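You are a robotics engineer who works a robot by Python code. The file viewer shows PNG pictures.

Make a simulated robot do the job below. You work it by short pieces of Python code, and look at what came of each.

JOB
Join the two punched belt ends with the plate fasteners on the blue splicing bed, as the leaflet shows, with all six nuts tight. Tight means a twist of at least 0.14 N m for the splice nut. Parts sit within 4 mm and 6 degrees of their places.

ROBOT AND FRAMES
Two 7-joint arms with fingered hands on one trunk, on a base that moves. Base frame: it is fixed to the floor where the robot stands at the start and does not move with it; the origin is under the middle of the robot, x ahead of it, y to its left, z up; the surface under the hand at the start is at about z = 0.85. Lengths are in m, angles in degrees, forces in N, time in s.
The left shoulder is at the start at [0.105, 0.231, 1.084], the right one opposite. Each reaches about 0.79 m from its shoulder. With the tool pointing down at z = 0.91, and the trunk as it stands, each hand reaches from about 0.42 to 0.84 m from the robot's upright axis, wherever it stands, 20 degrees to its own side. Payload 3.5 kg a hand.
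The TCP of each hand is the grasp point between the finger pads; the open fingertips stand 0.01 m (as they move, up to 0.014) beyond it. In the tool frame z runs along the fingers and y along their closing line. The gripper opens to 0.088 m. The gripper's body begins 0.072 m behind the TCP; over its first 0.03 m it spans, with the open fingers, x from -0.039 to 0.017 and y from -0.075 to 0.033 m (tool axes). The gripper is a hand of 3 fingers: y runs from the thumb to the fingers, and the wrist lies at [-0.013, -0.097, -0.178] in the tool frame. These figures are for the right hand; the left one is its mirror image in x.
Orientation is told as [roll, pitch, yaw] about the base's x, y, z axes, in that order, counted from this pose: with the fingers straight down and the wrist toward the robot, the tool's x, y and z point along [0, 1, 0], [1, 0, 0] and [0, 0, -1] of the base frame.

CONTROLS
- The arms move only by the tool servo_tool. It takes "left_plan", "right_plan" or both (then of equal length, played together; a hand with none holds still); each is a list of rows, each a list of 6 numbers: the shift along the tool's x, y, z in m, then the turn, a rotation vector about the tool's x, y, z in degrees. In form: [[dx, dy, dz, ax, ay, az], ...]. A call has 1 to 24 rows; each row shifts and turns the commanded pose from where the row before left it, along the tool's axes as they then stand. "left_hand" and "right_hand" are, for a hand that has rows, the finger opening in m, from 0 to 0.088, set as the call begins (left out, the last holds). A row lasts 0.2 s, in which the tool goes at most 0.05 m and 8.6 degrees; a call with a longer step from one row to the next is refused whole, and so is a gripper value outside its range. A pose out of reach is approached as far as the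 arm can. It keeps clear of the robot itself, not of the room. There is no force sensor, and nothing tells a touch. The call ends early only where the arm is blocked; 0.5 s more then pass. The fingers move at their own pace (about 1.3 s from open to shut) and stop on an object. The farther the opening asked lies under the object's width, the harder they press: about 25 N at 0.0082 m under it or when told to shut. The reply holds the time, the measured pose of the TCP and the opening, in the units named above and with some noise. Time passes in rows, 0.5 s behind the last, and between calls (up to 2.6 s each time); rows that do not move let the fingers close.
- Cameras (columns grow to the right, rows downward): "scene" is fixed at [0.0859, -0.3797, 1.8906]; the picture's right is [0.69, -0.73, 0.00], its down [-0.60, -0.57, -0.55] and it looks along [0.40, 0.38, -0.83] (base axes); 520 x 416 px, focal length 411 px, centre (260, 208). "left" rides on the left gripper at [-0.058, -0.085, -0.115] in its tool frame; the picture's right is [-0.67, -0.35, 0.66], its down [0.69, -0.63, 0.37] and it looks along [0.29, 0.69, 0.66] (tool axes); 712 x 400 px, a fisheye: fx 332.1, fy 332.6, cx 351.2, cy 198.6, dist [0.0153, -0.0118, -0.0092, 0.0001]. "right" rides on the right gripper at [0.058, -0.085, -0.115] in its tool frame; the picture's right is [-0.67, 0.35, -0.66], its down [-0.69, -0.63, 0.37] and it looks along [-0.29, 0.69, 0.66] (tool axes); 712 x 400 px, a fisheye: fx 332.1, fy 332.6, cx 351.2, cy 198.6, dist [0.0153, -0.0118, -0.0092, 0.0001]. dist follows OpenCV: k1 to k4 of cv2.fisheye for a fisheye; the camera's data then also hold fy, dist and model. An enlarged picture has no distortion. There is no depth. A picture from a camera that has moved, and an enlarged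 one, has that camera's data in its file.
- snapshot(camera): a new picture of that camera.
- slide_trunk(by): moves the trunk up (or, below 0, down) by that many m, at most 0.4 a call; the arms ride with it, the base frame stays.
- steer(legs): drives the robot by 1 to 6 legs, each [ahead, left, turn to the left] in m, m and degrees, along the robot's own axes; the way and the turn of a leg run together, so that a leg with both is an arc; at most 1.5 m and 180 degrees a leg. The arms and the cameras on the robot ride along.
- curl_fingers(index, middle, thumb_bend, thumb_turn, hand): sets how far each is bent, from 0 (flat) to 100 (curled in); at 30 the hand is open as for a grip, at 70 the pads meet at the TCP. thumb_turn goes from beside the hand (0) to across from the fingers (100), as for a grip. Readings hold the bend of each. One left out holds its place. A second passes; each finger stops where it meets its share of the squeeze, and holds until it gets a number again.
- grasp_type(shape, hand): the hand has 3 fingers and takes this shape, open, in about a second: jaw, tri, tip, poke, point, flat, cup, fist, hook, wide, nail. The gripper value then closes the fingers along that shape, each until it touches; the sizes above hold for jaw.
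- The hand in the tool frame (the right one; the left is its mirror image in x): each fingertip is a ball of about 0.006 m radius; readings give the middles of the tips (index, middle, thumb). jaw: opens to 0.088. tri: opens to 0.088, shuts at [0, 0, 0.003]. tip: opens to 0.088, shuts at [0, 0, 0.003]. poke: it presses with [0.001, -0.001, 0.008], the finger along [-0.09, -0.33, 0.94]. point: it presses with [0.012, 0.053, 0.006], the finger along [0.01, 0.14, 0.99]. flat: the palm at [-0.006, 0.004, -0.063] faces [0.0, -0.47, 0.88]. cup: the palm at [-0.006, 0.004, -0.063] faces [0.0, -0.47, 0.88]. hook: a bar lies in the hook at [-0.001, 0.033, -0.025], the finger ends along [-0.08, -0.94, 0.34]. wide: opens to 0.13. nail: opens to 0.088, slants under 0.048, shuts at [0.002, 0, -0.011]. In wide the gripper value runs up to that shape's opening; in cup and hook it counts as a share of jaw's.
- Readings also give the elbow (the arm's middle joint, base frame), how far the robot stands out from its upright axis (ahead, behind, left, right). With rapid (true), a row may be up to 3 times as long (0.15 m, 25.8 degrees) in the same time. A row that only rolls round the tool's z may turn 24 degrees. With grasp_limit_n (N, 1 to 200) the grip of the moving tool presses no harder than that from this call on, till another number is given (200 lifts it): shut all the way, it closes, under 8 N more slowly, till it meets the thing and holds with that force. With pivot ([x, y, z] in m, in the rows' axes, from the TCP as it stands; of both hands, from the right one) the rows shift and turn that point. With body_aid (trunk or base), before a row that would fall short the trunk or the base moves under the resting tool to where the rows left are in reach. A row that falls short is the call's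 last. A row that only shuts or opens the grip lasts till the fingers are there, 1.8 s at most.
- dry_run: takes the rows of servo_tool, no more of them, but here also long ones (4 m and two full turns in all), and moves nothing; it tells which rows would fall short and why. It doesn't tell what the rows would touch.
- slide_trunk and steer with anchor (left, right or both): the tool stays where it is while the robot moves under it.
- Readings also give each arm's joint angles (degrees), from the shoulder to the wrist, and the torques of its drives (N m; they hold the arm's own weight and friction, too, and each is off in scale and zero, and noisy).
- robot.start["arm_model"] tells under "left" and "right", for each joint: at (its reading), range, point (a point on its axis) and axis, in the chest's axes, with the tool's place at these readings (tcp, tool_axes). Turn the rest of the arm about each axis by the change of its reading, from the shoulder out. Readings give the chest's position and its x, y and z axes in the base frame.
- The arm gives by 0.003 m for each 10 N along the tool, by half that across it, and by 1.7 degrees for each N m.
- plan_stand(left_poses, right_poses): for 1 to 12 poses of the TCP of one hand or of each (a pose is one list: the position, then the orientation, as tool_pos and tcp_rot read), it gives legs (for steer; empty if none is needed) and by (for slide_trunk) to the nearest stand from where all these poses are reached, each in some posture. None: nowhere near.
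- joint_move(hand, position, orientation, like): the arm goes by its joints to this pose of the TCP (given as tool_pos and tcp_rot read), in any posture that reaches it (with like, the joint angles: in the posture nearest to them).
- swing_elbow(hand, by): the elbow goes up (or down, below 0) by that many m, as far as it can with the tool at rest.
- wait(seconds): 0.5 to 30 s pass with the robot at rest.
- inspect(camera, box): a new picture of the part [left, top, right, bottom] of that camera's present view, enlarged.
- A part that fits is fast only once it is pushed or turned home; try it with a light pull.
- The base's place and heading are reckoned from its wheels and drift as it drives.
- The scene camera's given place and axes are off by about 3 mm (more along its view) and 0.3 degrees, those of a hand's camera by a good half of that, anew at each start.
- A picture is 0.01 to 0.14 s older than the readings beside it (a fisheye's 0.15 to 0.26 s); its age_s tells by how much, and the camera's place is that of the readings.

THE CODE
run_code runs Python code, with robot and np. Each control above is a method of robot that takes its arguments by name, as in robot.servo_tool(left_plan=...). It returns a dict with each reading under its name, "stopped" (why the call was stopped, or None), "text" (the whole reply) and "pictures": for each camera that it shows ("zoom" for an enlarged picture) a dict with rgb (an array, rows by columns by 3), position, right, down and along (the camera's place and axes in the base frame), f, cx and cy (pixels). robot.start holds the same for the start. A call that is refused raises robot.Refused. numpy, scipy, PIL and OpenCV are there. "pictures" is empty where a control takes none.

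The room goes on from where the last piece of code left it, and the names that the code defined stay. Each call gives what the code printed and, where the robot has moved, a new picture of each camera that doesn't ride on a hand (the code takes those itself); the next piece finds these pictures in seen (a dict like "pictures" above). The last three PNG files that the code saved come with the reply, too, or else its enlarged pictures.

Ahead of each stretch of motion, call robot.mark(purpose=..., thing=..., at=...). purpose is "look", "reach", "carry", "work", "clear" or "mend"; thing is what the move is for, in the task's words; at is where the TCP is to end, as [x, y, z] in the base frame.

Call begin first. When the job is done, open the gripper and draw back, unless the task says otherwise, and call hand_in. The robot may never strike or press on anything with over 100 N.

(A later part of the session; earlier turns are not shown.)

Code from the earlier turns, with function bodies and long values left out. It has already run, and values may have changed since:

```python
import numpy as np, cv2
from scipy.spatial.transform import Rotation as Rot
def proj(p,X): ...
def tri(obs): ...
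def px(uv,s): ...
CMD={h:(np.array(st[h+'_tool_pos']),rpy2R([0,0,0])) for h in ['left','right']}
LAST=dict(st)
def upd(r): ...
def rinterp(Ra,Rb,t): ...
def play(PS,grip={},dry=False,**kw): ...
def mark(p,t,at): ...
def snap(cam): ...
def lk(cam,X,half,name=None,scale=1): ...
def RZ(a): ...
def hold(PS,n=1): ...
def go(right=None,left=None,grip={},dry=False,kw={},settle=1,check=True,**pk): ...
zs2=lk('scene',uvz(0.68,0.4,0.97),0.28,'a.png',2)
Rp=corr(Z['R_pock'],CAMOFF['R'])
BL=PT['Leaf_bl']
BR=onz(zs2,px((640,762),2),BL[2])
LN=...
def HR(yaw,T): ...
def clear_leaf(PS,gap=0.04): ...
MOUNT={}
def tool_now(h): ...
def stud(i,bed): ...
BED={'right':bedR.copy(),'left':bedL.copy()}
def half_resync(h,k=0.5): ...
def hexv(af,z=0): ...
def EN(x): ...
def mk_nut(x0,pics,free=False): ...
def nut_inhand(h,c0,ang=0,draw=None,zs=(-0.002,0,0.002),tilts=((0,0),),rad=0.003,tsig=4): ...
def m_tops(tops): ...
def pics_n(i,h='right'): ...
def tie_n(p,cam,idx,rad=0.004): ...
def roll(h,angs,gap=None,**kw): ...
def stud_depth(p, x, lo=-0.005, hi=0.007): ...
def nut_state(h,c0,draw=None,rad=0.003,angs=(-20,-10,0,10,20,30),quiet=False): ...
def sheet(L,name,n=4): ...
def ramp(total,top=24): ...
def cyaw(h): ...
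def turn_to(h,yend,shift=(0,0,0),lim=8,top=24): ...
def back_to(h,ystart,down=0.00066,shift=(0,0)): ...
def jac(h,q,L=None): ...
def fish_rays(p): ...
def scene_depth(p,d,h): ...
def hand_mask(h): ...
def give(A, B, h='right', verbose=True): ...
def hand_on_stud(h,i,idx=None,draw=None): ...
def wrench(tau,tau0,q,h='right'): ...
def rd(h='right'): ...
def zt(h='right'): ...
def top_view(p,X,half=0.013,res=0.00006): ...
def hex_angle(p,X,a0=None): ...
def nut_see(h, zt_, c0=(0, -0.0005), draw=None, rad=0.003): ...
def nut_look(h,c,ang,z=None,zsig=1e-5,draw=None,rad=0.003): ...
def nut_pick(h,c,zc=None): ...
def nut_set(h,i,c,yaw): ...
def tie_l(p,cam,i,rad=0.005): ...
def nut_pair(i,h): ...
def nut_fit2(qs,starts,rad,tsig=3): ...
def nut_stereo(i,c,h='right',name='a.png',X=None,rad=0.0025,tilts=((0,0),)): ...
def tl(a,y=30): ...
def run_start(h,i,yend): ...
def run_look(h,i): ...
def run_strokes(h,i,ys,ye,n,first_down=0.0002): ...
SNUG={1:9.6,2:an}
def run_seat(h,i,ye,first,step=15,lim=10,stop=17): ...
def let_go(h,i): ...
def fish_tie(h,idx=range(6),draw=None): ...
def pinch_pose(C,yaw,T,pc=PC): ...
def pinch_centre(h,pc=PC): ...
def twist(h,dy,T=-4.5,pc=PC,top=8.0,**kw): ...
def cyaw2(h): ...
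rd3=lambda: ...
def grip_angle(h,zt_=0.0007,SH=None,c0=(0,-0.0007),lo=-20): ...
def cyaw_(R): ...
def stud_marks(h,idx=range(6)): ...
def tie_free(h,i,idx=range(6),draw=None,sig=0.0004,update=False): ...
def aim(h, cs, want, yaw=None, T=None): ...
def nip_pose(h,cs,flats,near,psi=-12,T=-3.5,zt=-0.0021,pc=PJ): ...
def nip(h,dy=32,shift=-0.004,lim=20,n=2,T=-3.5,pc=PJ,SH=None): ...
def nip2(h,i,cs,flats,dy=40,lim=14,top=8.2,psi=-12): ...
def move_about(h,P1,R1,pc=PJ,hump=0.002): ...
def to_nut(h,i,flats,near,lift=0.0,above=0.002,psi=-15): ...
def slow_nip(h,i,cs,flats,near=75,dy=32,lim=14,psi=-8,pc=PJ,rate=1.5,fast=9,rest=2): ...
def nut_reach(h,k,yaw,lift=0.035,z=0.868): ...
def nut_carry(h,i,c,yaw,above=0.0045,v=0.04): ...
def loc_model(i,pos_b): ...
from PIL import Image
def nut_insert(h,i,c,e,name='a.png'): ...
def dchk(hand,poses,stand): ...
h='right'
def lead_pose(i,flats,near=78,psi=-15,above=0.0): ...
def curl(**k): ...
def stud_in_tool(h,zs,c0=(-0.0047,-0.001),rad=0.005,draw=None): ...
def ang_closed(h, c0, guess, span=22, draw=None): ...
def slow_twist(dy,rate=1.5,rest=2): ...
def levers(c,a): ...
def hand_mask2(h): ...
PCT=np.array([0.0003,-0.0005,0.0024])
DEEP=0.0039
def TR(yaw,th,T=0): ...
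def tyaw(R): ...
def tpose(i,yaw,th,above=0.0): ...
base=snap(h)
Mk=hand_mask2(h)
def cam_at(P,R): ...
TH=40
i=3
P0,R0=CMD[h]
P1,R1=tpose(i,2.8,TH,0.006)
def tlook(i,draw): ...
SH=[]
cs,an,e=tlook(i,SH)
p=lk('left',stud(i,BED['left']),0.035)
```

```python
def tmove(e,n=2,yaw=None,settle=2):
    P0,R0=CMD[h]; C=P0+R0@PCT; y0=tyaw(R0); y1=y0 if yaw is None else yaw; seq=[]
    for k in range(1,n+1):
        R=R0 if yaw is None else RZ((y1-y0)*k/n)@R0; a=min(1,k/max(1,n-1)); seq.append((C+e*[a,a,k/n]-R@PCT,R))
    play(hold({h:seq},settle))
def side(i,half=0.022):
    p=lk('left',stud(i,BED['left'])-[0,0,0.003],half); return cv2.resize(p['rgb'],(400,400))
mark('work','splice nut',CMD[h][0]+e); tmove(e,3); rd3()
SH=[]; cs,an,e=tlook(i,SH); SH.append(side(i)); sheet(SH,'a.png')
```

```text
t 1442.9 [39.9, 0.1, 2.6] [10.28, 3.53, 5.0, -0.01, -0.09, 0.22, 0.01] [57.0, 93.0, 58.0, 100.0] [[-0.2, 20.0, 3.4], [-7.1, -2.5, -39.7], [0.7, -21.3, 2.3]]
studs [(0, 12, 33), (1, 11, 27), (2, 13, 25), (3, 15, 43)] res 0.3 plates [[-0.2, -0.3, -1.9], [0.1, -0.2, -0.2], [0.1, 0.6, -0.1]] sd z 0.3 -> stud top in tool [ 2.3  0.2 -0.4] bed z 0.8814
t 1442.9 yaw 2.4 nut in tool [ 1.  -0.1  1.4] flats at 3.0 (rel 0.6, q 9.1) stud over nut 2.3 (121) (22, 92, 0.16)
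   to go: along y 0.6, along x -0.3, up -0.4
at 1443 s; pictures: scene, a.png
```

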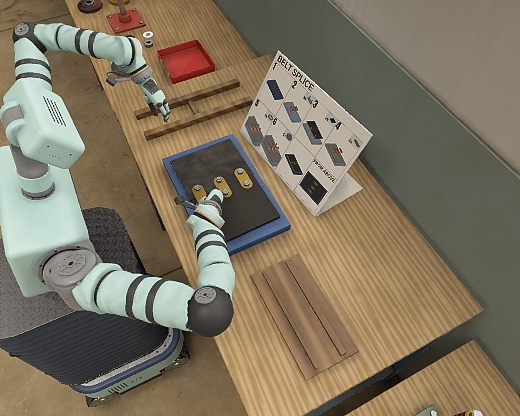

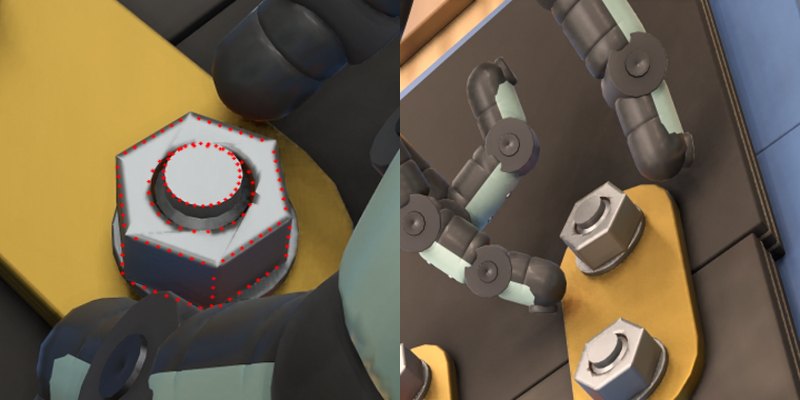

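```python
def ttwist(dy,rate=1.5,rest=2,**kw):
    P0,R0=CMD[h]; C=P0+R0@PCT; n=int(np.ceil(dy/rate)); seq=[]
    for k in range(1,n+1): R=RZ(-dy*k/n)@R0; seq.append((C-R@PCT,R))
    play(hold({h:seq},rest),**kw); rd3()
def tstate(i,SH,tau0=None):
    P,R=tool_now(h); cn=PCT+R.T@[0,0,DEEP-0.0022]
    c_,a,dz,an=nut_see(h,cn[2],c0=cn[:2],draw=SH); SH.append(side(i))
    if tau0 is not None: wrench(LAST[h+'_joint torques'],tau0,LAST[h+'_joint angles'],h)
    return a,an
tmove(e,1,settle=0); tau0=LAST[h+'_joint torques']
roll(h,[0,0,0],gap=0.0,grasp_limit_n=18); rd3(); SH=[]; tstate(i,SH,tau0)
f=np.array(LAST[h+'_fingertips'])
if f[0,1]-f[2,1]>0.019:
    ttwist(15); tstate(i,SH,tau0)
sheet(SH,'a.png')
```

```text
t 1445.1 [39.9, 0.1, 2.6] [9.4, 2.08, 4.48, 0.09, -0.12, 0.08, 0.04] [64.0, 100.0, 64.0, 100.0] [[1.1, 12.1, 3.4], [-6.1, -3.5, -48.4], [0.5, -12.0, 2.7]]
t 1445.1 yaw 2.5 nut in tool [ 2.6 -0.6  2.1] flats at 3.4 (rel 0.9, q 8.1) stud over nut 1.9 (141) (17, 92, 0.23)
from the joints: force [-0.8  0.5  3. ] moment [-0.06  0.02  0.02]
  t 1450.5 [40.1, -0.1, -12.2] [8.6, 2.57, 3.68, 0.13, -0.12, -0.05, 0.0] [64.0, 100.0, 64.0, 100.0] [[1.1, 12.1, 3.4], [-6.1, -1.7, -48.7], [-0.8, -12.3, 1.9]]
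t 1450.5 yaw -12.0 nut in tool [ 2.5 -1.5  2. ] flats at 3.6 (rel 15.6, q 9.5) stud over nut 1.8 (139) (20, 103, 0.35)
from the joints: force [-2.7 -0.5  2.9] moment [-0.22  0.13 -0.04]
at 1452 s; pictures: scene, a.png
```

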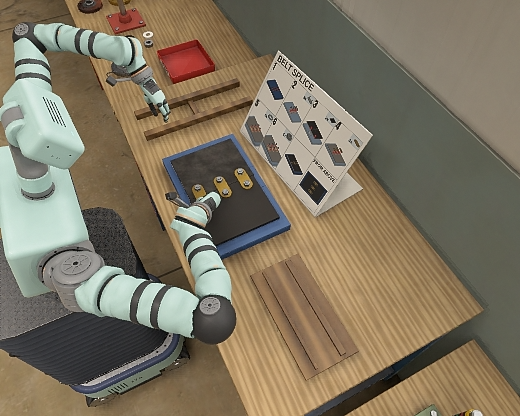

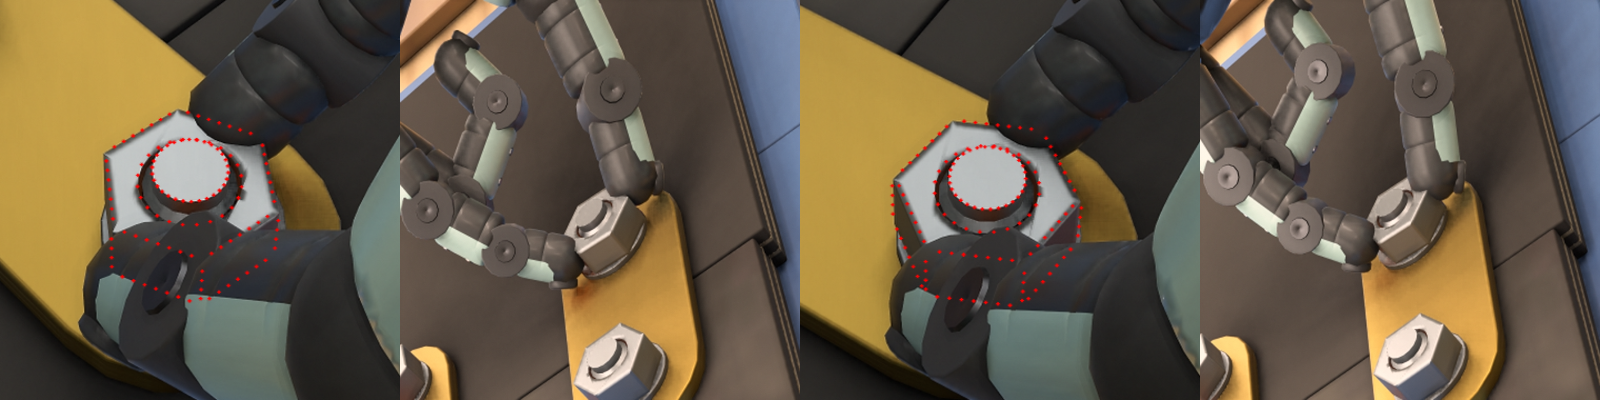

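```python
def tlev(c_,a):
    R=CMD[h][1]; Rh=RZ(-tyaw(R))@R; f=np.array(LAST['right_fingertips']); s,co=np.sin(np.radians(a)),np.cos(np.radians(a))
    m=Rh@(f[0]-c_)*1000; t=Rh@(f[2]-c_)*1000
    print('   levers index %.1f thumb %.1f; off the flats %.1f %.1f; below the top %.1f %.1f'%(-m[1]*co+m[0]*s, t[1]*co-t[0]*s, m[0]*co+m[1]*s-8.5, -t[0]*co-t[1]*s-8.5,-m[2],-t[2]))
def tstate(i,SH,tau0=None):
    P,R=tool_now(h); cn=PCT+R.T@[0,0,DEEP-0.0022]
    c_,a,dz,an=nut_see(h,cn[2],c0=cn[:2],draw=SH); SH.append(side(i)); tlev(c_,a if a>-15 else a+60)
    if tau0 is not None: wrench(LAST[h+'_joint torques'],tau0,LAST[h+'_joint angles'],h)
    return a,an
def ttwist(dy,rate=1.5,rest=2,shift=(0,0,0),**kw):
    P0,R0=CMD[h]; C=P0+R0@PCT; n=int(np.ceil(dy/rate)); seq=[]; d=RZ(tyaw(R0))@np.array(shift,float)
    for k in range(1,n+1): R=RZ(-dy*k/n)@R0; seq.append((C+d*min(1,2*k/n)-R@PCT,R))
    play(hold({h:seq},rest),**kw); rd3()
SH=[]; ttwist(7.5,shift=(-0.0005,0.0018,-0.0003)); a,an=tstate(i,SH,tau0); sheet(SH,'a.png')
```

```text
t 1453.2 [40.0, -0.2, -19.7] [5.57, 2.31, 0.19, -0.83, 0.83, -0.48, -0.19] [70.0, 100.0, 64.0, 100.0] [[1.3, 7.6, 2.0], [-6.6, -2.5, -49.7], [-5.8, -10.3, 0.6]]
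t 1453.2 yaw -19.6 nut in tool [-0.7 -2.7 -0.7] flats at 3.2 (rel 22.8, q 9.7) stud over nut 2.2 (100) (29, 103, 0.14)
   levers index 1.0 thumb 0.1; off the flats 2.3 -0.3; below the top 0.8 4.2
from the joints: force [-9.   1.5  9.8] moment [-0.2   0.11  0.01]
at 1453 s; pictures: scene, a.png
```

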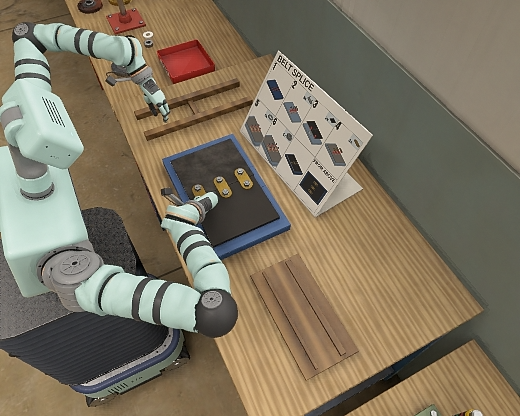

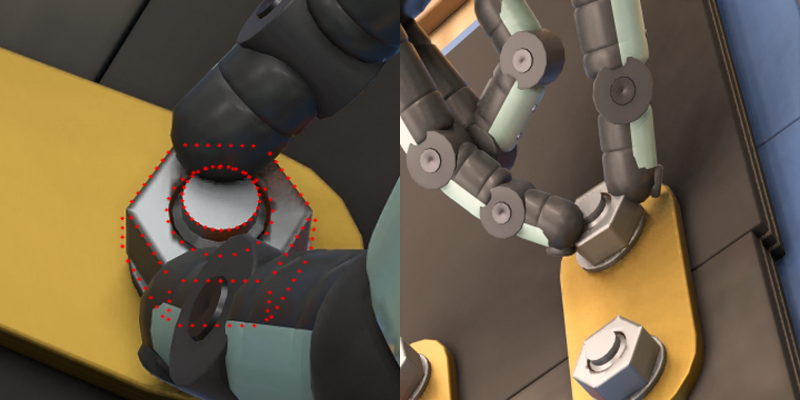

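```python
mark('mend','splice nut',CMD[h][0]+[0,0,0.002])
P0,R0=CMD[h]; play(hold({h:[(P0+[0,0,0.002],R0)]},2),{h:0.028}); rd3()
SH=[]; cs,an,e=tlook(i,SH); SH.append(side(i)); sheet(SH,'a.png')
```

```text
t 1454.3 [39.8, 0.2, -19.8] [9.62, 3.26, 4.69, 0.32, -0.39, -0.08, 0.04] [59.0, 98.0, 60.0, 100.0] [[0.5, 17.8, 3.1], [-7.0, -2.1, -46.9], [-3.3, -20.0, 1.7]]
studs [(0, 26, 33), (1, 19, 26), (2, 17, 26), (3, 25, -12), (5, 22, 28)] res 0.6 plates [[0.3, 0.0, -0.5], [0.1, -0.3, -0.2], [-0.4, 0.2, -0.9]] sd z 0.3 -> stud top in tool [-0.5  1.1  1.4] bed z 0.8776
t 1454.3 yaw -20.0 nut in tool [-1.8 -0.4  3.2] flats at 3.3 (rel 23.3, q 9.8) stud over nut 1.9 (134) (21, 103, 0.37)
   to go: along y 1.6, along x -1.2, up -3.6
at 1454 s; pictures: scene, a.png
```

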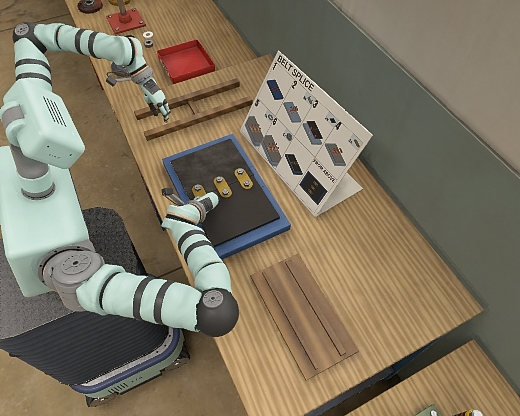

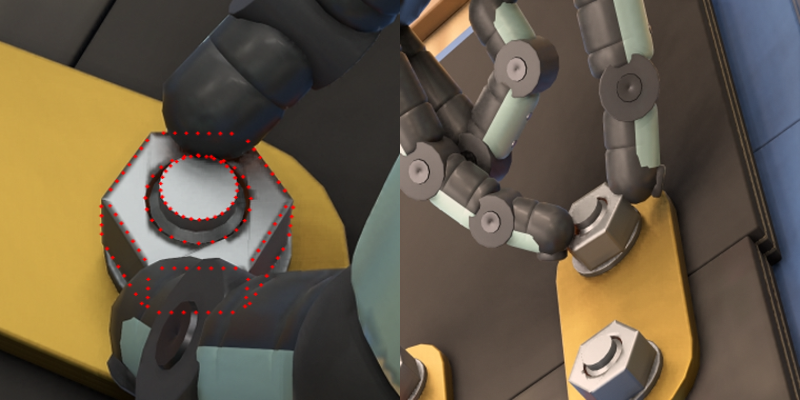

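```python
TT_=-2.5; DEEP=0.0042; PCT=np.array([0.0002,-0.0005,0.0024])
def upose(i,yaw,above=0.0):
    R=HR(yaw,TT_); S=stud(i,np.r_[BED['right'][:3],-20.2]); return S+[0,0,above-DEEP]-R@PCT,R
half_resync(h); P0,R0=CMD[h]; P1,R1=upose(i,3.2-2,0.003); mark('reach','splice nut',P1-[0,0,0.003])
C0=P0+R0@PCT; C1=P1+R1@PCT; n=7; seq=[]
for k in range(1,n+1):
    R=rinterp(R0,R1,min(1,k/(n-1))); C=C0+(C1-C0)*k/n+[0,0,0.003*np.sin(np.pi*k/n)**0.5]; seq.append((C-R@PCT,R))
play(hold({h:seq},2)); rd3()
SH=[]; cs,an,e=tlook(i,SH); SH.append(side(i)); sheet(SH,'a.png')
```

```text
t 1456.2 [-0.3, -2.3, 1.2] [10.35, 2.34, 4.52, -1.33, -0.36, -0.06, 0.02] [57.0, 93.0, 58.0, 100.0] [[0.3, 19.9, 2.7], [-6.8, -3.0, -40.4], [-0.3, -21.3, 3.1]]
studs [(0, 26, 35), (1, 19, 29), (2, 23, 27), (3, 25, 15)] res 0.5 plates [[-0.2, -0.0, -2.3], [0.2, -0.4, -0.3], [0.1, 0.4, -0.1]] sd z 0.2 -> stud top in tool [0.9 0.6 1.3] bed z 0.8795
t 1456.2 yaw 1.2 nut in tool [0.9 0.3 3.5] flats at 3.3 (rel 2.1, q 8.4) stud over nut 2.3 (66) (24, 92, 0.4)
   to go: along y 1.0, along x 0.7, up -3.0
at 1456 s; pictures: scene, a.png
```

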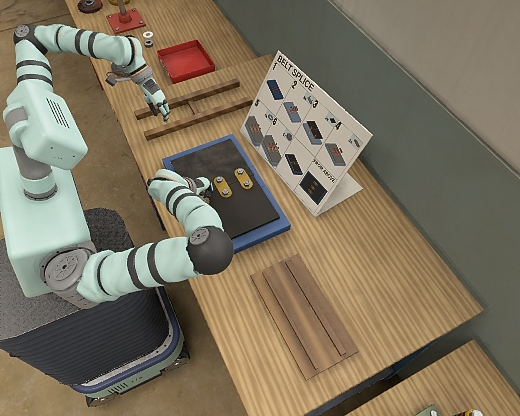

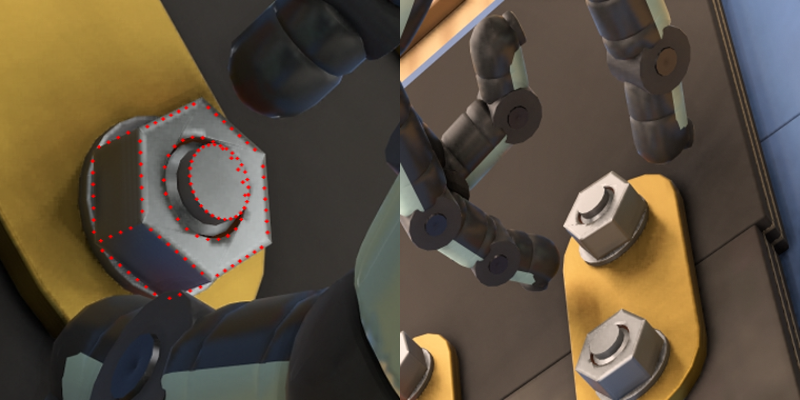

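```python
def tstate(i,SH,tie=True):
    P,R=tool_now(h); cn=PCT+R.T@[0,0,DEEP-0.0022]
    if tie:
        try: cs=tie_free(h,i,idx=[k for k in range(6) if k!=i]); cn[2]=0.5*cn[2]+0.5*(cs[2]+0.0022) if abs(cs[2]+0.0022-cn[2])>0.0025 else cs[2]+0.0022
        except Exception as ex: print('no tie')
    c_,a,dz,an=nut_see(h,cn[2],c0=cn[:2],draw=SH); SH.append(side(i)); tlev(c_,a if a>-15 else a+60)
    return c_,a,an
mark('work','splice nut',CMD[h][0]+e); tmove(e,2,settle=0)
roll(h,[0,0],gap=0.0,grasp_limit_n=15); rd3(); SH=[]
ttwist(12,rate=2); c_,a,an=tstate(i,SH); sheet(SH,'a.png')
```

```text
t 1458.6 [-0.3, -2.3, 1.1] [10.34, 2.98, 4.14, -1.45, -0.34, -0.26, 0.03] [65.0, 98.0, 65.0, 100.0] [[-0.2, 11.6, 2.6], [-5.5, -3.6, -46.0], [0.0, -12.6, 2.1]]
  t 1460.6 [-0.3, -2.1, -10.5] [10.04, 3.61, 3.6, -1.05, -0.08, -0.35, 0.03] [64.0, 100.0, 66.0, 100.0] [[-0.2, 11.6, 2.6], [-7.1, -2.0, -50.0], [-2.2, -12.4, 2.3]]
studs [(0, 25, 36), (1, 17, 28), (2, 17, 27)] res 0.1 plates [[0.0, -0.2, -0.0], [0.0, -0.2, -0.0], [-0.0, 0.4, 0.0]] sd z 0.7 -> stud top in tool [-1.8  2.  -0.8] bed z 0.8797
t 1460.6 yaw -10.4 nut in tool [-1.4 -0.1  1.4] flats at 4.1 (rel 14.5, q 9.2) stud over nut 2.5 (73) (20, 103, 0.17)
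   levers index 1.8 thumb 2.3; off the flats 3.1 3.6; below the top 0.7 1.4
at 1463 s; pictures: scene, a.png
```

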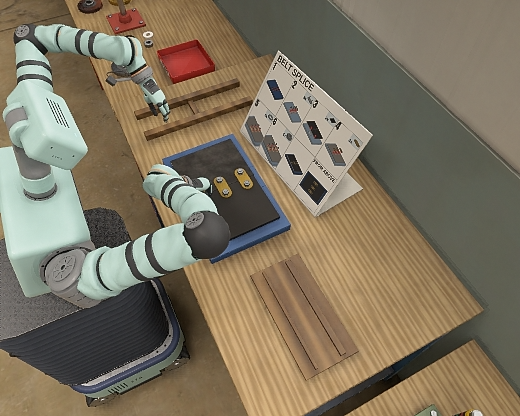

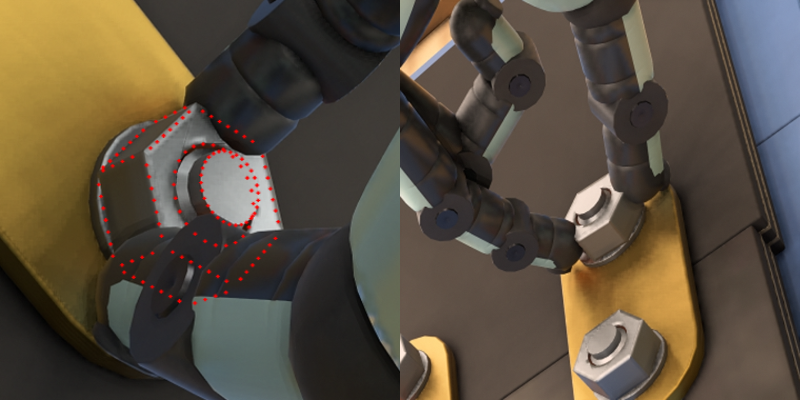

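```python
upd(robot.wait(seconds=0.5)); rd3(); SH=[]; c_,a,an=tstate(i,SH); sheet(SH,'a.png')
```

```text
t 1463.0 [-0.3, -2.1, -10.4] [10.61, 3.53, 3.99, -1.13, -0.25, -0.2, 0.08] [64.0, 100.0, 65.0, 100.0] [[-0.2, 11.6, 2.6], [-7.1, -2.0, -50.0], [-0.5, -12.2, 1.6]]
studs [(0, 21, 37), (1, 19, 28), (2, 18, 26)] res 0.1 plates [[0.1, -0.0, -0.1], [-0.0, -0.3, 0.0], [0.0, 0.3, 0.0]] sd z 0.7 -> stud top in tool [-1.1  2.2 -0.8] bed z 0.8798
t 1463.0 yaw -10.4 nut in tool [-0.4  0.1  1.5] flats at 2.2 (rel 12.6, q 8.5) stud over nut 2.7 (60) (17, 92, 0.12)
   levers index 2.3 thumb 2.6; off the flats 2.8 3.5; below the top 0.6 0.7
at 1463 s; pictures: scene, a.png
```

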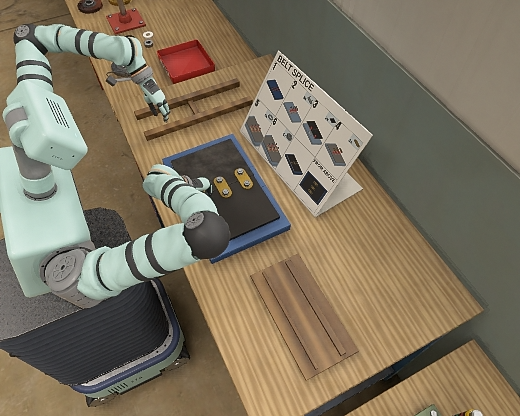

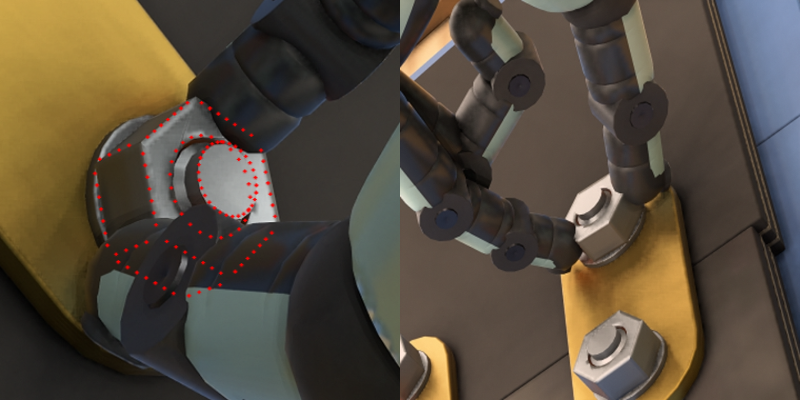

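```python
SH=[]
ttwist(6,rate=0.75,rest=4,shift=(0,-0.0002,-0.0008)); c_,a,an=tstate(i,SH); sheet(SH,'a.png')
```

```text
t 1465.5 [-0.4, -2.5, -16.5] [9.83, 2.86, 3.55, -1.63, -0.33, -0.16, 0.18] [64.0, 100.0, 65.0, 100.0] [[0.3, 12.4, 3.7], [-7.0, -2.6, -48.6], [-0.5, -12.2, 1.6]]
studs [(0, 24, 37), (1, 22, 28), (2, 15, 26)] res 0.2 plates [[0.1, 0.1, -0.1], [-0.0, -0.5, 0.1], [0.0, 0.4, 0.0]] sd z 0.7 -> stud top in tool [-0.2  2.3 -1.3] bed z 0.8794
t 1465.5 yaw -16.3 nut in tool [0.5 0.1 1. ] flats at 56.8 (rel 13.1, q 8.8) stud over nut 2.6 (61) (13, 92, 0.1)
   levers index 3.0 thumb 1.8; off the flats 3.6 3.6; below the top 2.2 1.2
at 1469 s; pictures: scene, a.png
```

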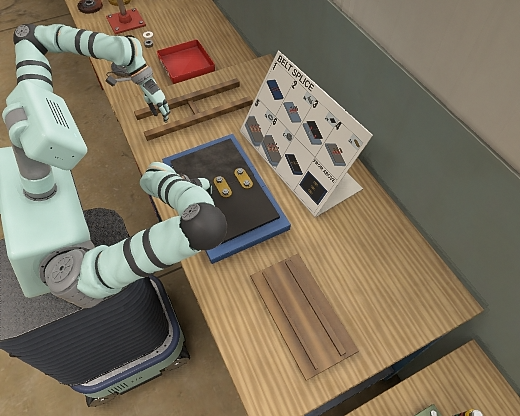

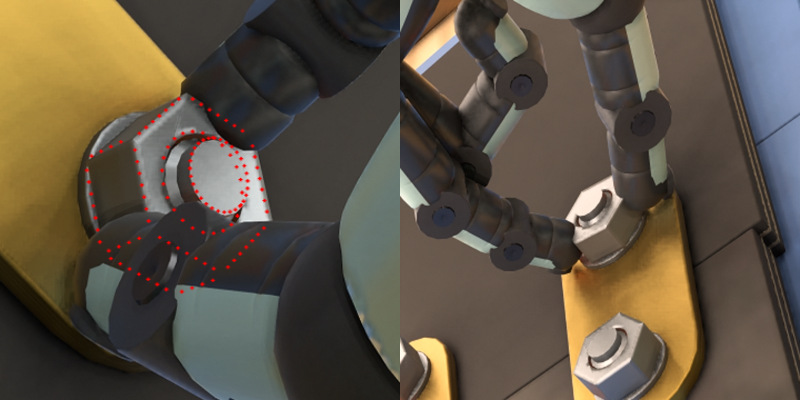

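```python
SH=[]
for k in range(2):
    ttwist(10,rate=0.75,rest=3,shift=(0,0.5*np.clip(c_[0]-0.0,-0.001,0.001),0)); c_,a,an=tstate(i,SH)
    f=np.array(LAST[h+'_fingertips'])
    if a>21 or a<0 or f[0,1]-f[2,1]<0.021: break
sheet(SH,'a.png')
```

```text
t 1475.4 [-0.1, -2.7, -26.5] [8.38, 3.65, 2.02, 2.88, 2.07, 0.16, -0.32] [70.0, 100.0, 75.0, 97.0] [[2.0, 7.4, 2.1], [-7.0, -2.6, -48.6], [9.5, 5.9, -4.2]]
studs [(0, 25, 43), (1, 22, 28), (2, 19, 24), (5, 19, 28)] res 0.5 plates [[0.3, -0.0, -0.5], [0.0, -0.5, -0.1], [-0.4, 0.6, -0.7]] sd z 0.3 -> stud top in tool [-2.2 -2.4 -3.3] bed z 0.88
t 1475.4 yaw -26.5 nut in tool [-0.  -2.8 -1.3] flats at 44.5 (rel 10.9, q 4.2) stud over nut 5.6 (2) (7, 92, 0.27)
   levers index -0.0 thumb 7.7; off the flats 2.0 -18.7; below the top 2.9 -3.3
at 1475 s; pictures: scene, a.png
```

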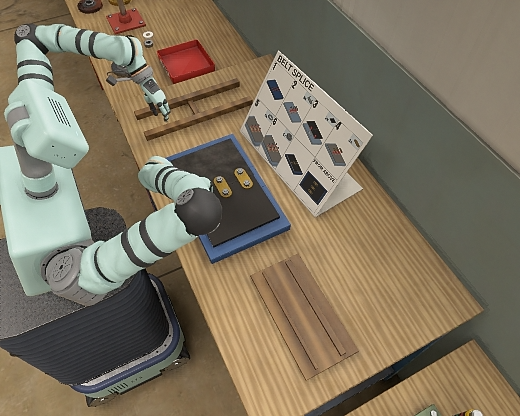

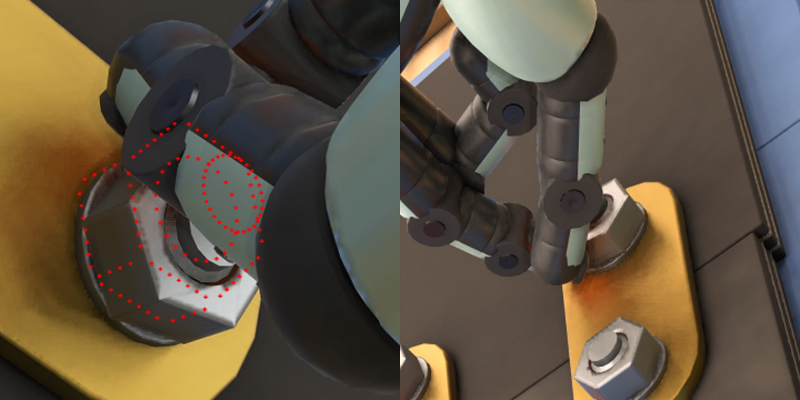

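```python
mark('mend','splice nut',CMD[h][0]+[0,0,0.006])
P0,R0=CMD[h]; play(hold({h:[(P0+[0,0,0.004],R0),(P0+[0,0,0.008],R0)]},5),{h:0.028}); rd3()
SH=[]; cs,an,e=tlook(i,SH); SH.append(side(i)); sheet(SH,'a.png')
```

```text
t 1476.9 [-0.3, -2.5, -26.5] [10.6, 3.33, 4.2, -1.75, -0.26, -0.27, 0.02] [57.0, 93.0, 57.0, 100.0] [[0.8, 19.8, 3.9], [-6.9, -3.1, -40.4], [-0.2, -21.0, 3.1]]
studs [(0, 28, 45), (1, 21, 28), (2, 18, 25), (3, 31, 20), (5, 21, 27)] res 0.3 plates [[-0.1, -0.1, -2.4], [0.3, -0.5, -0.4], [-0.1, 0.7, -0.4]] sd z 0.2 -> stud top in tool [ 0.4 -0.2  5.8] bed z 0.8797
t 1476.9 yaw -26.5 nut in tool [ 0.4 -0.3  8. ] flats at 54.5 (rel 20.9, q 8.7) stud over nut 2.1 (82) (24, 103, 0.25)
   to go: along y 0.5, along x 0.2, up -7.5
at 1477 s; pictures: scene, a.png
```

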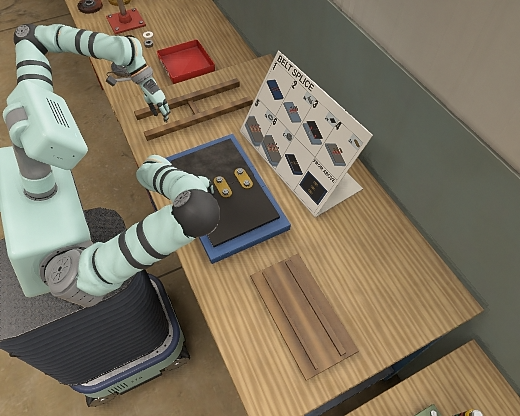

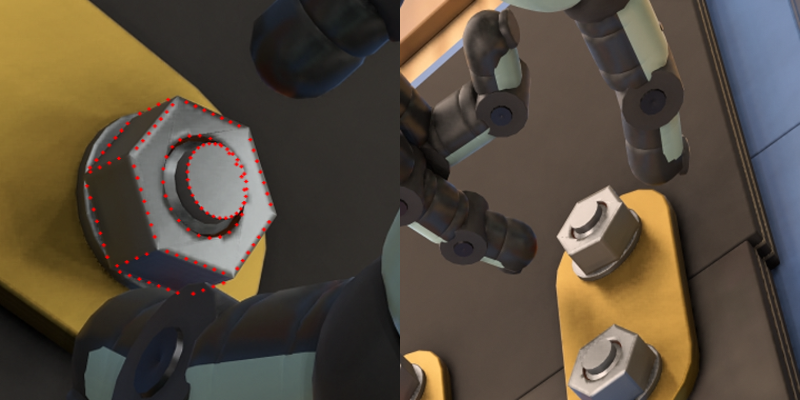

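```python
q=LAST['right_joint angles']; J=jac(h,q); R=CMD[h][1]
Jt=np.r_[R.T@J[:3],R.T@J[3:]]; np.set_printoptions(linewidth=160,suppress=True); print(q); print(Jt.round(3))
print(robot.start['arm_model']['right'])
```

```text
[132.0, 44.1, -102.9, 130.0, 95.7, -92.2, 151.7]
[[ 0.141  0.125  0.064 -0.342 -0.169 -0.076  0.022]
 [ 0.049 -0.275  0.293  0.071 -0.027  0.15   0.022]
 [ 0.349  0.144  0.264 -0.111 -0.083 -0.059  0.009]
 [-0.259  0.331  0.692 -0.18   0.091  0.905  0.537]
 [-0.937 -0.315 -0.56   0.478  0.878  0.403 -0.236]
 [ 0.235 -0.889  0.456  0.86  -0.469 -0.135 -0.81 ]]
{'at': [114.03, 80.54, -49.68, 113.6, 135.7, -125.06, 104.26], 'range': [[-66.0, 170.0], [-23.0, 147.0], [-147.0, 147.0], [2.0, 144.0], [-164.0, 164.0], [-164.0, 164.0], [-172.0, 172.0]], 'point': [[0.0356, -0.1726, 0.0005], [0.0537, -0.2317, 0.0274], [0.0905, -0.3039, 0.0672], [0.1868, -0.4557, 0.1811], [0.2166, -0.3919, 0.2462], [0.2483, -0.2257, 0.342], [0.2913, -0.2257, 0.3076]], 'axis': [[-0.0013, -0.9552, 0.2959], [0.4106, -0.2703, -0.8709], [0.4079, -0.7997, 0.4405], [-0.8407, -0.1408, 0.5228], [0.1631, 0.8549, 0.4924], [0.9149, 0.2129, 0.3431], [0.781, -0.0005, -0.6245]], 'slides': [False, False, False, False, False, False, False], 'tcp': [0.3863, -0.2131, 0.1937], 'tool_axes': [[0.0005, 1.0, -0.0002], [0.9688, -0.0004, 0.248], [0.2479, -0.0003, -0.9688]]}
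at 1477 s; pictures: none, as the robot has not moved
```

```python
print(J.round(3))
def wr2(d,J):
    sig=np.array([.5,.5,.35,.35,.09,.09,.03]); A=J.T/sig[:,None]; H=A.T@A+np.diag([0,0,0,1/0.03**2,1/0.03**2,0]); w=np.linalg.solve(H,A.T@(np.array(d)/sig)); return w,np.sqrt(np.diag(np.linalg.inv(H)))
base0=np.mean([[10.35,2.34,4.52,-1.33,-0.36,-0.06,0.02],[10.6,3.33,4.2,-1.75,-0.26,-0.27,0.02]],0)
for nm,t in [('closed 0',[10.34,2.98,4.14,-1.45,-0.34,-0.26,0.03]),('12 fresh',[10.04,3.61,3.6,-1.05,-0.08,-0.35,0.03]),('12 rested',[10.61,3.53,3.99,-1.13,-0.25,-0.2,0.08]),('18',[9.83,2.86,3.55,-1.63,-0.33,-0.16,0.18])]:
    w,s=wr2(np.array(t)-base0,J); print(nm,w.round(2),s.round(2))
```

```text
[[ 0.12  -0.183  0.3   -0.095 -0.103  0.097  0.03 ]
 [ 0.097  0.232 -0.08  -0.335 -0.137 -0.134  0.01 ]
 [-0.346 -0.156 -0.251  0.114  0.082  0.066 -0.008]
 [-0.943 -0.166 -0.17   0.379  0.806  0.762  0.   ]
 [ 0.186  0.455  0.861 -0.393 -0.305  0.629  0.602]
 [-0.276  0.875 -0.48  -0.838  0.507  0.152  0.799]]
closed 0 [-0.34  0.48  0.2  -0.    0.    0.02] [0.61 0.69 1.11 0.03 0.03 0.04]
12 fresh [-2.15 -0.01  0.08 -0.    0.    0.09] [0.61 0.69 1.11 0.03 0.03 0.04]
12 rested [-0.75 -0.16 -0.39 -0.    0.    0.09] [0.61 0.69 1.11 0.03 0.03 0.04]
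18 [ 0.47  1.61  2.47 -0.    0.    0.18] [0.61 0.69 1.11 0.03 0.03 0.04]
at 1477 s; pictures: none, as the robot has not moved
```

```python
MG=np.array([-0.34,0.02,0.0]); LOGS={}
def rec(): return dict(t=LAST['clock'],tau=np.array(LAST[h+'_joint torques']),J=jac(h,LAST[h+'_joint angles']),f=np.array(LAST[h+'_fingertips'])*1000)
def wr3(r,base,s14=2.0):
    t0=np.mean([b['tau']+np.r_[0,0,0,0,((r['J']-b['J'])[3:,4:]).T@MG] for b in base],0); sig=np.array([s14,s14,s14,s14,.07,.07,.025]); A=r['J'].T/sig[:,None]
    return np.linalg.solve(A.T@A+np.diag([0,1/16,1/16,1/0.03**2,1/0.03**2,0]),A.T@((r['tau']-t0)/sig))
import io,contextlib
def quiet(f,*a,**k):
    with contextlib.redirect_stdout(io.StringIO()): return f(*a,**k)
def step(dy,n,shift=(0,0,0),dT=0):
    P0,R0=CMD[h]; C=P0+R0@PCT; seq=[]; d=RZ(tyaw(R0))@np.array(shift,float)
    for k in range(1,n+1): R=RZ(-dy*k/n)@R0@Rot.from_rotvec([np.radians(dT*SGN*k/n),0,0]).as_matrix(); seq.append((C+d*k/n-R@PCT,R))
    play({h:seq})
SGN=float(np.sign(Rot.from_matrix(HR(0,0).T@HR(0,1)).as_rotvec()[0]))
def lagnow(SH,zn):
    c_,a,dz,an=quiet(nut_see,h,zn,c0=(0,-0.0005),draw=SH); return c_,a,an
def tighten(i,e,F=16,goal=0.21,lagmax=17,ymin=-75,nmax=16):
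    L=[]; SH=[]; base=[rec()]; mark('work','splice nut',CMD[h][0]+e); tmove(e,2,settle=0); base.append(rec())
    roll(h,[0,0],gap=0.0,grasp_limit_n=F); r=rec(); w=wr3(r,base); sh=[0,0,-0.0008]; dT=-2; Ms=[0]; why='steps'
    for k in range(nmax):
        dy,n=(8,4) if k==0 or (Ms[-1]<0.1 and L[-1]['a']<9) else (3.5,4)
        step(dy,n,sh,dT); r=rec(); w=wr3(r,base); c_,a,an=lagnow(SH,0.0003); r.update(w=w,a=a,an=an,c=c_*1000); L.append(r); Ms.append(w[5]); f=r['f']
        print('t %.1f yaw %.1f lag %.1f flats %.1f  M %.2f F'%(r['t'],tyaw(CMD[h][1]),a,an,w[5]),w[:3].round(1),'nut',r['c'][:2].round(1),'index',f[0].round(1),'thumb',f[2].round(1))
        sh=[0,-0.00025*np.clip(w[0],-3,3),0]; dT=0
        if f[0,1]-f[2,1]<21.5: why='tips closing in'; break
        if a>=lagmax: why='lag'; break
        if len(Ms)>3 and np.mean(Ms[-3:])>=goal: why='goal'; break
        if tyaw(CMD[h][1])<ymin: why='range'; break
    SH.append(side(i)); mark('clear','splice nut',CMD[h][0]+[0,0,0.003])
    roll(h,[0,0],gap=0.028); after=[rec()]; step(0,1,(0,0,0.001),2); after.append(rec()); upd(robot.wait(seconds=0.5)); after.append(rec())
    print('stopped by',why,'; against the readings after opening:',[round(float(wr3(r,after,1.0)[5]),2) for r in L], 'j7 open',[b['tau'][6] for b in base+after])
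    cs,an,e=tlook(i,SH); print('ADVANCE %.1f'%((SNUG[i]-an+10)%60-10)); SNUG[i]=an; LOGS.setdefault(i,[]).append((L,base,after)); sheet(SH[-8:],'a.png'); return cs,an,e
SNUG[3]=an; DEEP=0.0039
def come(i,yaw,above=0.003,arc=0.0):
    half_resync(h); P0,R0=CMD[h]; P1,R1=upose(i,yaw,above); mark('reach','splice nut',P1-[0,0,above])
    if arc:
        z=max(P0[2],P1[2]-above)+arc; go(right=[(np.r_[P0[:2],z],rinterp(R0,R1,0.1)),(np.r_[P1[:2],z],R1),(P1,R1)],v=0.02,v0=0.007,v1=0.003,acc=0.007,blend=0.012,settle=2)
    else:
        n=max(2,int(np.ceil(abs(tyaw(R1)-tyaw(R0))/8.2))); play(hold({h:[(P0+(P1-P0)*k/n,rinterp(R0,R1,k/n)) for k in range(1,n+1)]},2))
    SH=[]; cs,an,e=tlook(i,SH); return cs,an,e
cs,an,e=come(3,-5.5+3)
cs,an,e=tighten(3,e)
```

```text
studs [(0, 24, 36), (1, 17, 28), (2, 22, 25), (3, 25, 16)] res 0.4 plates [[-0.2, -0.1, -2.6], [0.3, -0.5, -0.4], [-0.0, 0.7, 0.1]] sd z 0.2 -> stud top in tool [ 1.2 -0.9  1.5] bed z 0.88
t 1478.0 yaw -2.4 nut in tool [ 1.2 -1.2  3.7] flats at 55.0 (rel -2.6, q 9.0) stud over nut 2.2 (69) (21, 92, 0.31)
   to go: along y -0.5, along x 1.0, up -3.1
t 1481.4 yaw -10.5 lag 5.0 flats 54.4  M 0.00 F [-1.1 -3.1  2.1] nut [-0.9 -1.3] index [ 1.8 11.5  3.8] thumb [ -1.7 -11.6   1.8]
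t 1484.5 yaw -18.5 lag 13.1 flats 54.4  M 0.06 F [-0.3 -3.   2.3] nut [-0.7 -0.9] index [ 2.3 11.2  3.5] thumb [ -1.7 -11.6   1.8]
t 1485.7 yaw -22.0 lag 16.6 flats 54.5  M 0.03 F [-0.  -2.8  2.3] nut [-1. -1.] index [ 2.3 11.2  3.5] thumb [ -1.7 -11.6   1.8]
t 1489.4 yaw -25.5 lag 15.8 flats 50.6  M 0.12 F [ 0.8 -2.7  2.6] nut [ 0.  -1.2] index [ 2.3 11.2  3.5] thumb [  1.5 -13.    1.8]
t 1492.6 yaw -29.0 lag 10.5 flats 41.7  M 0.04 F [ -6.9 -11.3   4.4] nut [ 0.9 -1.6] index [0.6 8.2 3.3] thumb [ 7.2  6.4 -4.1]
stopped by tips closing in ; against the readings after opening: [0.06, 0.12, 0.09, 0.18, 0.1] j7 open [np.float64(0.08), np.float64(0.06), np.float64(0.0), np.float64(0.04), np.float64(0.04)]
studs [(0, 25, 44), (1, 24, 29), (2, 24, 25), (3, 23, 7), (5, 24, 29)] res 0.5 plates [[-0.2, -0.1, -2.5], [0.2, -0.6, -0.4], [-0.0, 0.7, -0.1]] sd z 0.2 -> stud top in tool [-0.5  0.5 -1.1] bed z 0.8797
t 1495.2 yaw -28.9 nut in tool [-0.3  0.2  1.1] flats at 50.1 (rel 19.0, q 8.8) stud over nut 2.3 (53) (33, 103, 0.26)
   to go: along y 0.8, along x -0.7, up -0.3
ADVANCE 4.3
at 1495 s; pictures: scene, a.png
```

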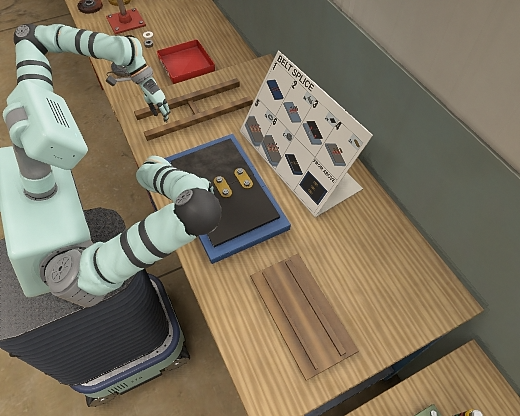

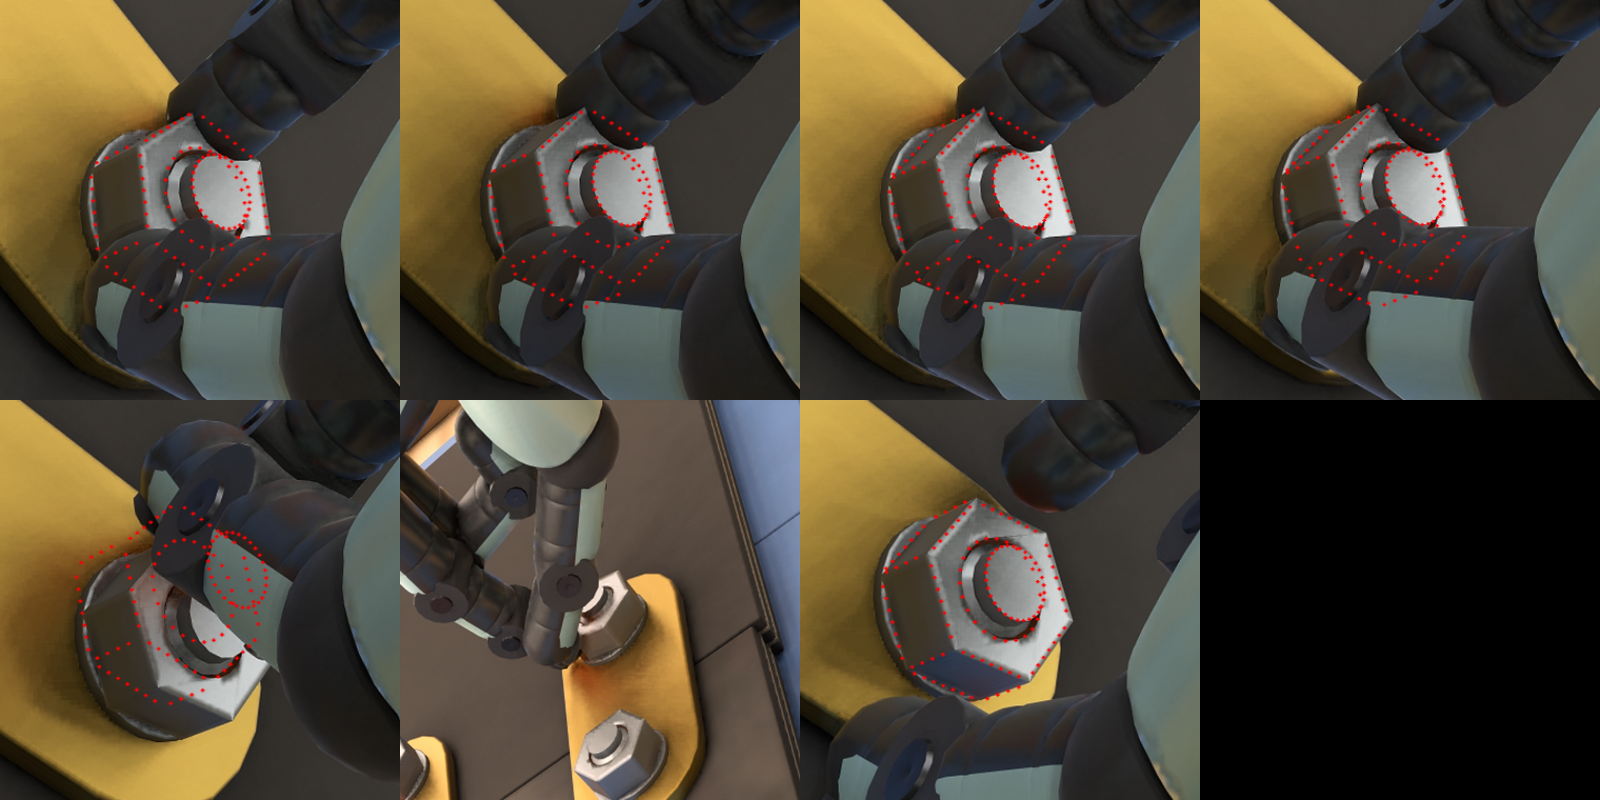

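```python
def tighten(i,e,F=16,psimax=16,ymin=-75,nmax=14,a0=-4,rho=0.0,keep=True):
    L=[]; SH=[]; base=[rec()]; mark('work','splice nut',CMD[h][0]+e); tmove(e,2,settle=0); base.append(rec())
    roll(h,[0,0],gap=0.0,grasp_limit_n=F); sh=[0,0,-0.0007]; dT=-1.5; why='steps'; a=a0; an0=SNUG[i]; still=0; tot=0
    for k in range(nmax):
        m=psimax-a; dy=float(np.clip(m/(1-0.6*rho),0,24 if k==0 else 13)); dy=0 if dy<1.2 else dy
        if k==0 and rho==0: dy=min(dy,m-2)
        n=max(3,int(np.ceil(dy/(1.6 if k==0 else 1.1))))
        if dy>0: step(dy,n,sh,dT)
        else: upd(robot.wait(seconds=1.0))
        r=rec(); w=wr3(r,base); c_,a,an=lagnow(SH,0.0003); r.update(w=w,a=a,an=an,c=c_*1000); L.append(r); f=r['f']; c=r['c']
        adv=(an0-an+15)%60-15; an0=an; tot+=adv; rho=float(np.clip(adv/dy,0,1)) if dy>2.5 else 0.5*rho
        s,co=np.sin(np.radians(a)),np.cos(np.radians(a)); si=-(f[0,0]-c[0])*co+12*s; st_=(f[2,0]-c[0])*co+12*s
        print('t %.1f turn %.1f lag %.1f flats %.1f adv %.1f  M %.2f (j7 %.2f) F'%(r['t'],dy,a,an,adv,w[5],r['tau'][6]),w[:3].round(1),'nut',c[:2].round(1),'index',f[0].round(1),'thumb',f[2].round(1),'levers %.1f %.1f'%(si,st_))
        sh=[0,np.clip(0.3*(si-st_)*0.001,-0.0005,0.0005)-0.0001*np.clip(w[0],-3,3),0]; dT=0
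        still=still+1 if adv<1.5 and a>psimax-3 else 0
        if f[0,1]-f[2,1]<21.5: why='tips closing in'; break
        if max(si,st_)>=4.4 or a>psimax+3: why='corner near'; break
        if still>=3: why='nut stands'; break
        if tyaw(CMD[h][1])<ymin: why='range'; break
    SH.append(side(i)); mark('clear','splice nut',CMD[h][0]+[0,0,0.003])
    roll(h,[0,0],gap=0.028); after=[rec()]; step(0,2,(0,0,0.001),1.5); after.append(rec())
    J7.extend(b['tau'][6] for b in base+after)
    print('stopped by',why,'; against the readings after opening:',[round(float(wr3(r,after,1.0)[5]),2) for r in L], 'j7 open %.3f'%np.mean(J7))
    cs,an,e=tlook(i,SH); print('ADVANCE %.1f'%(tot+(an0-an+30)%60-30)); SNUG[i]=an; LOGS.setdefault(i,[]).append((L,base,after)); sheet(SH[-8:],'a.png'); return cs,an,e
J7=[0.08,0.06,0.0,0.04,0.04,0.02,0.02]
i=0; cs,an,e=come(0,61+4,arc=0.016); SNUG[0]=an
```

```text
right t 1498.4 [0.4864, 0.2512, 0.9097] [0.1, -2.2, 64.7] gap 0.031 err [-0.2 -1.3  0.3] [-0.08  0.24 -0.33]
studs [(0, 19, 14), (1, 19, 28), (2, 17, 27), (3, 20, 42)] res 0.2 plates [[-0.2, -0.0, -2.7], [0.3, -0.6, -0.4], [-0.1, 0.6, 0.1]] sd z 0.3 -> stud top in tool [-1.8  0.   1.5] bed z 0.8804
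t 1498.4 yaw 64.7 nut in tool [-1.8 -0.1  3.7] flats at 13.7 (rel 9.0, q 8.4) stud over nut 2.2 (78) (19, 92, 0.41)
   to go: along y 0.5, along x -2.0, up -3.0
at 1498 s; pictures: scene, 3916_zoom.png, 3918_zoom.png, 3922_zoom.png
```

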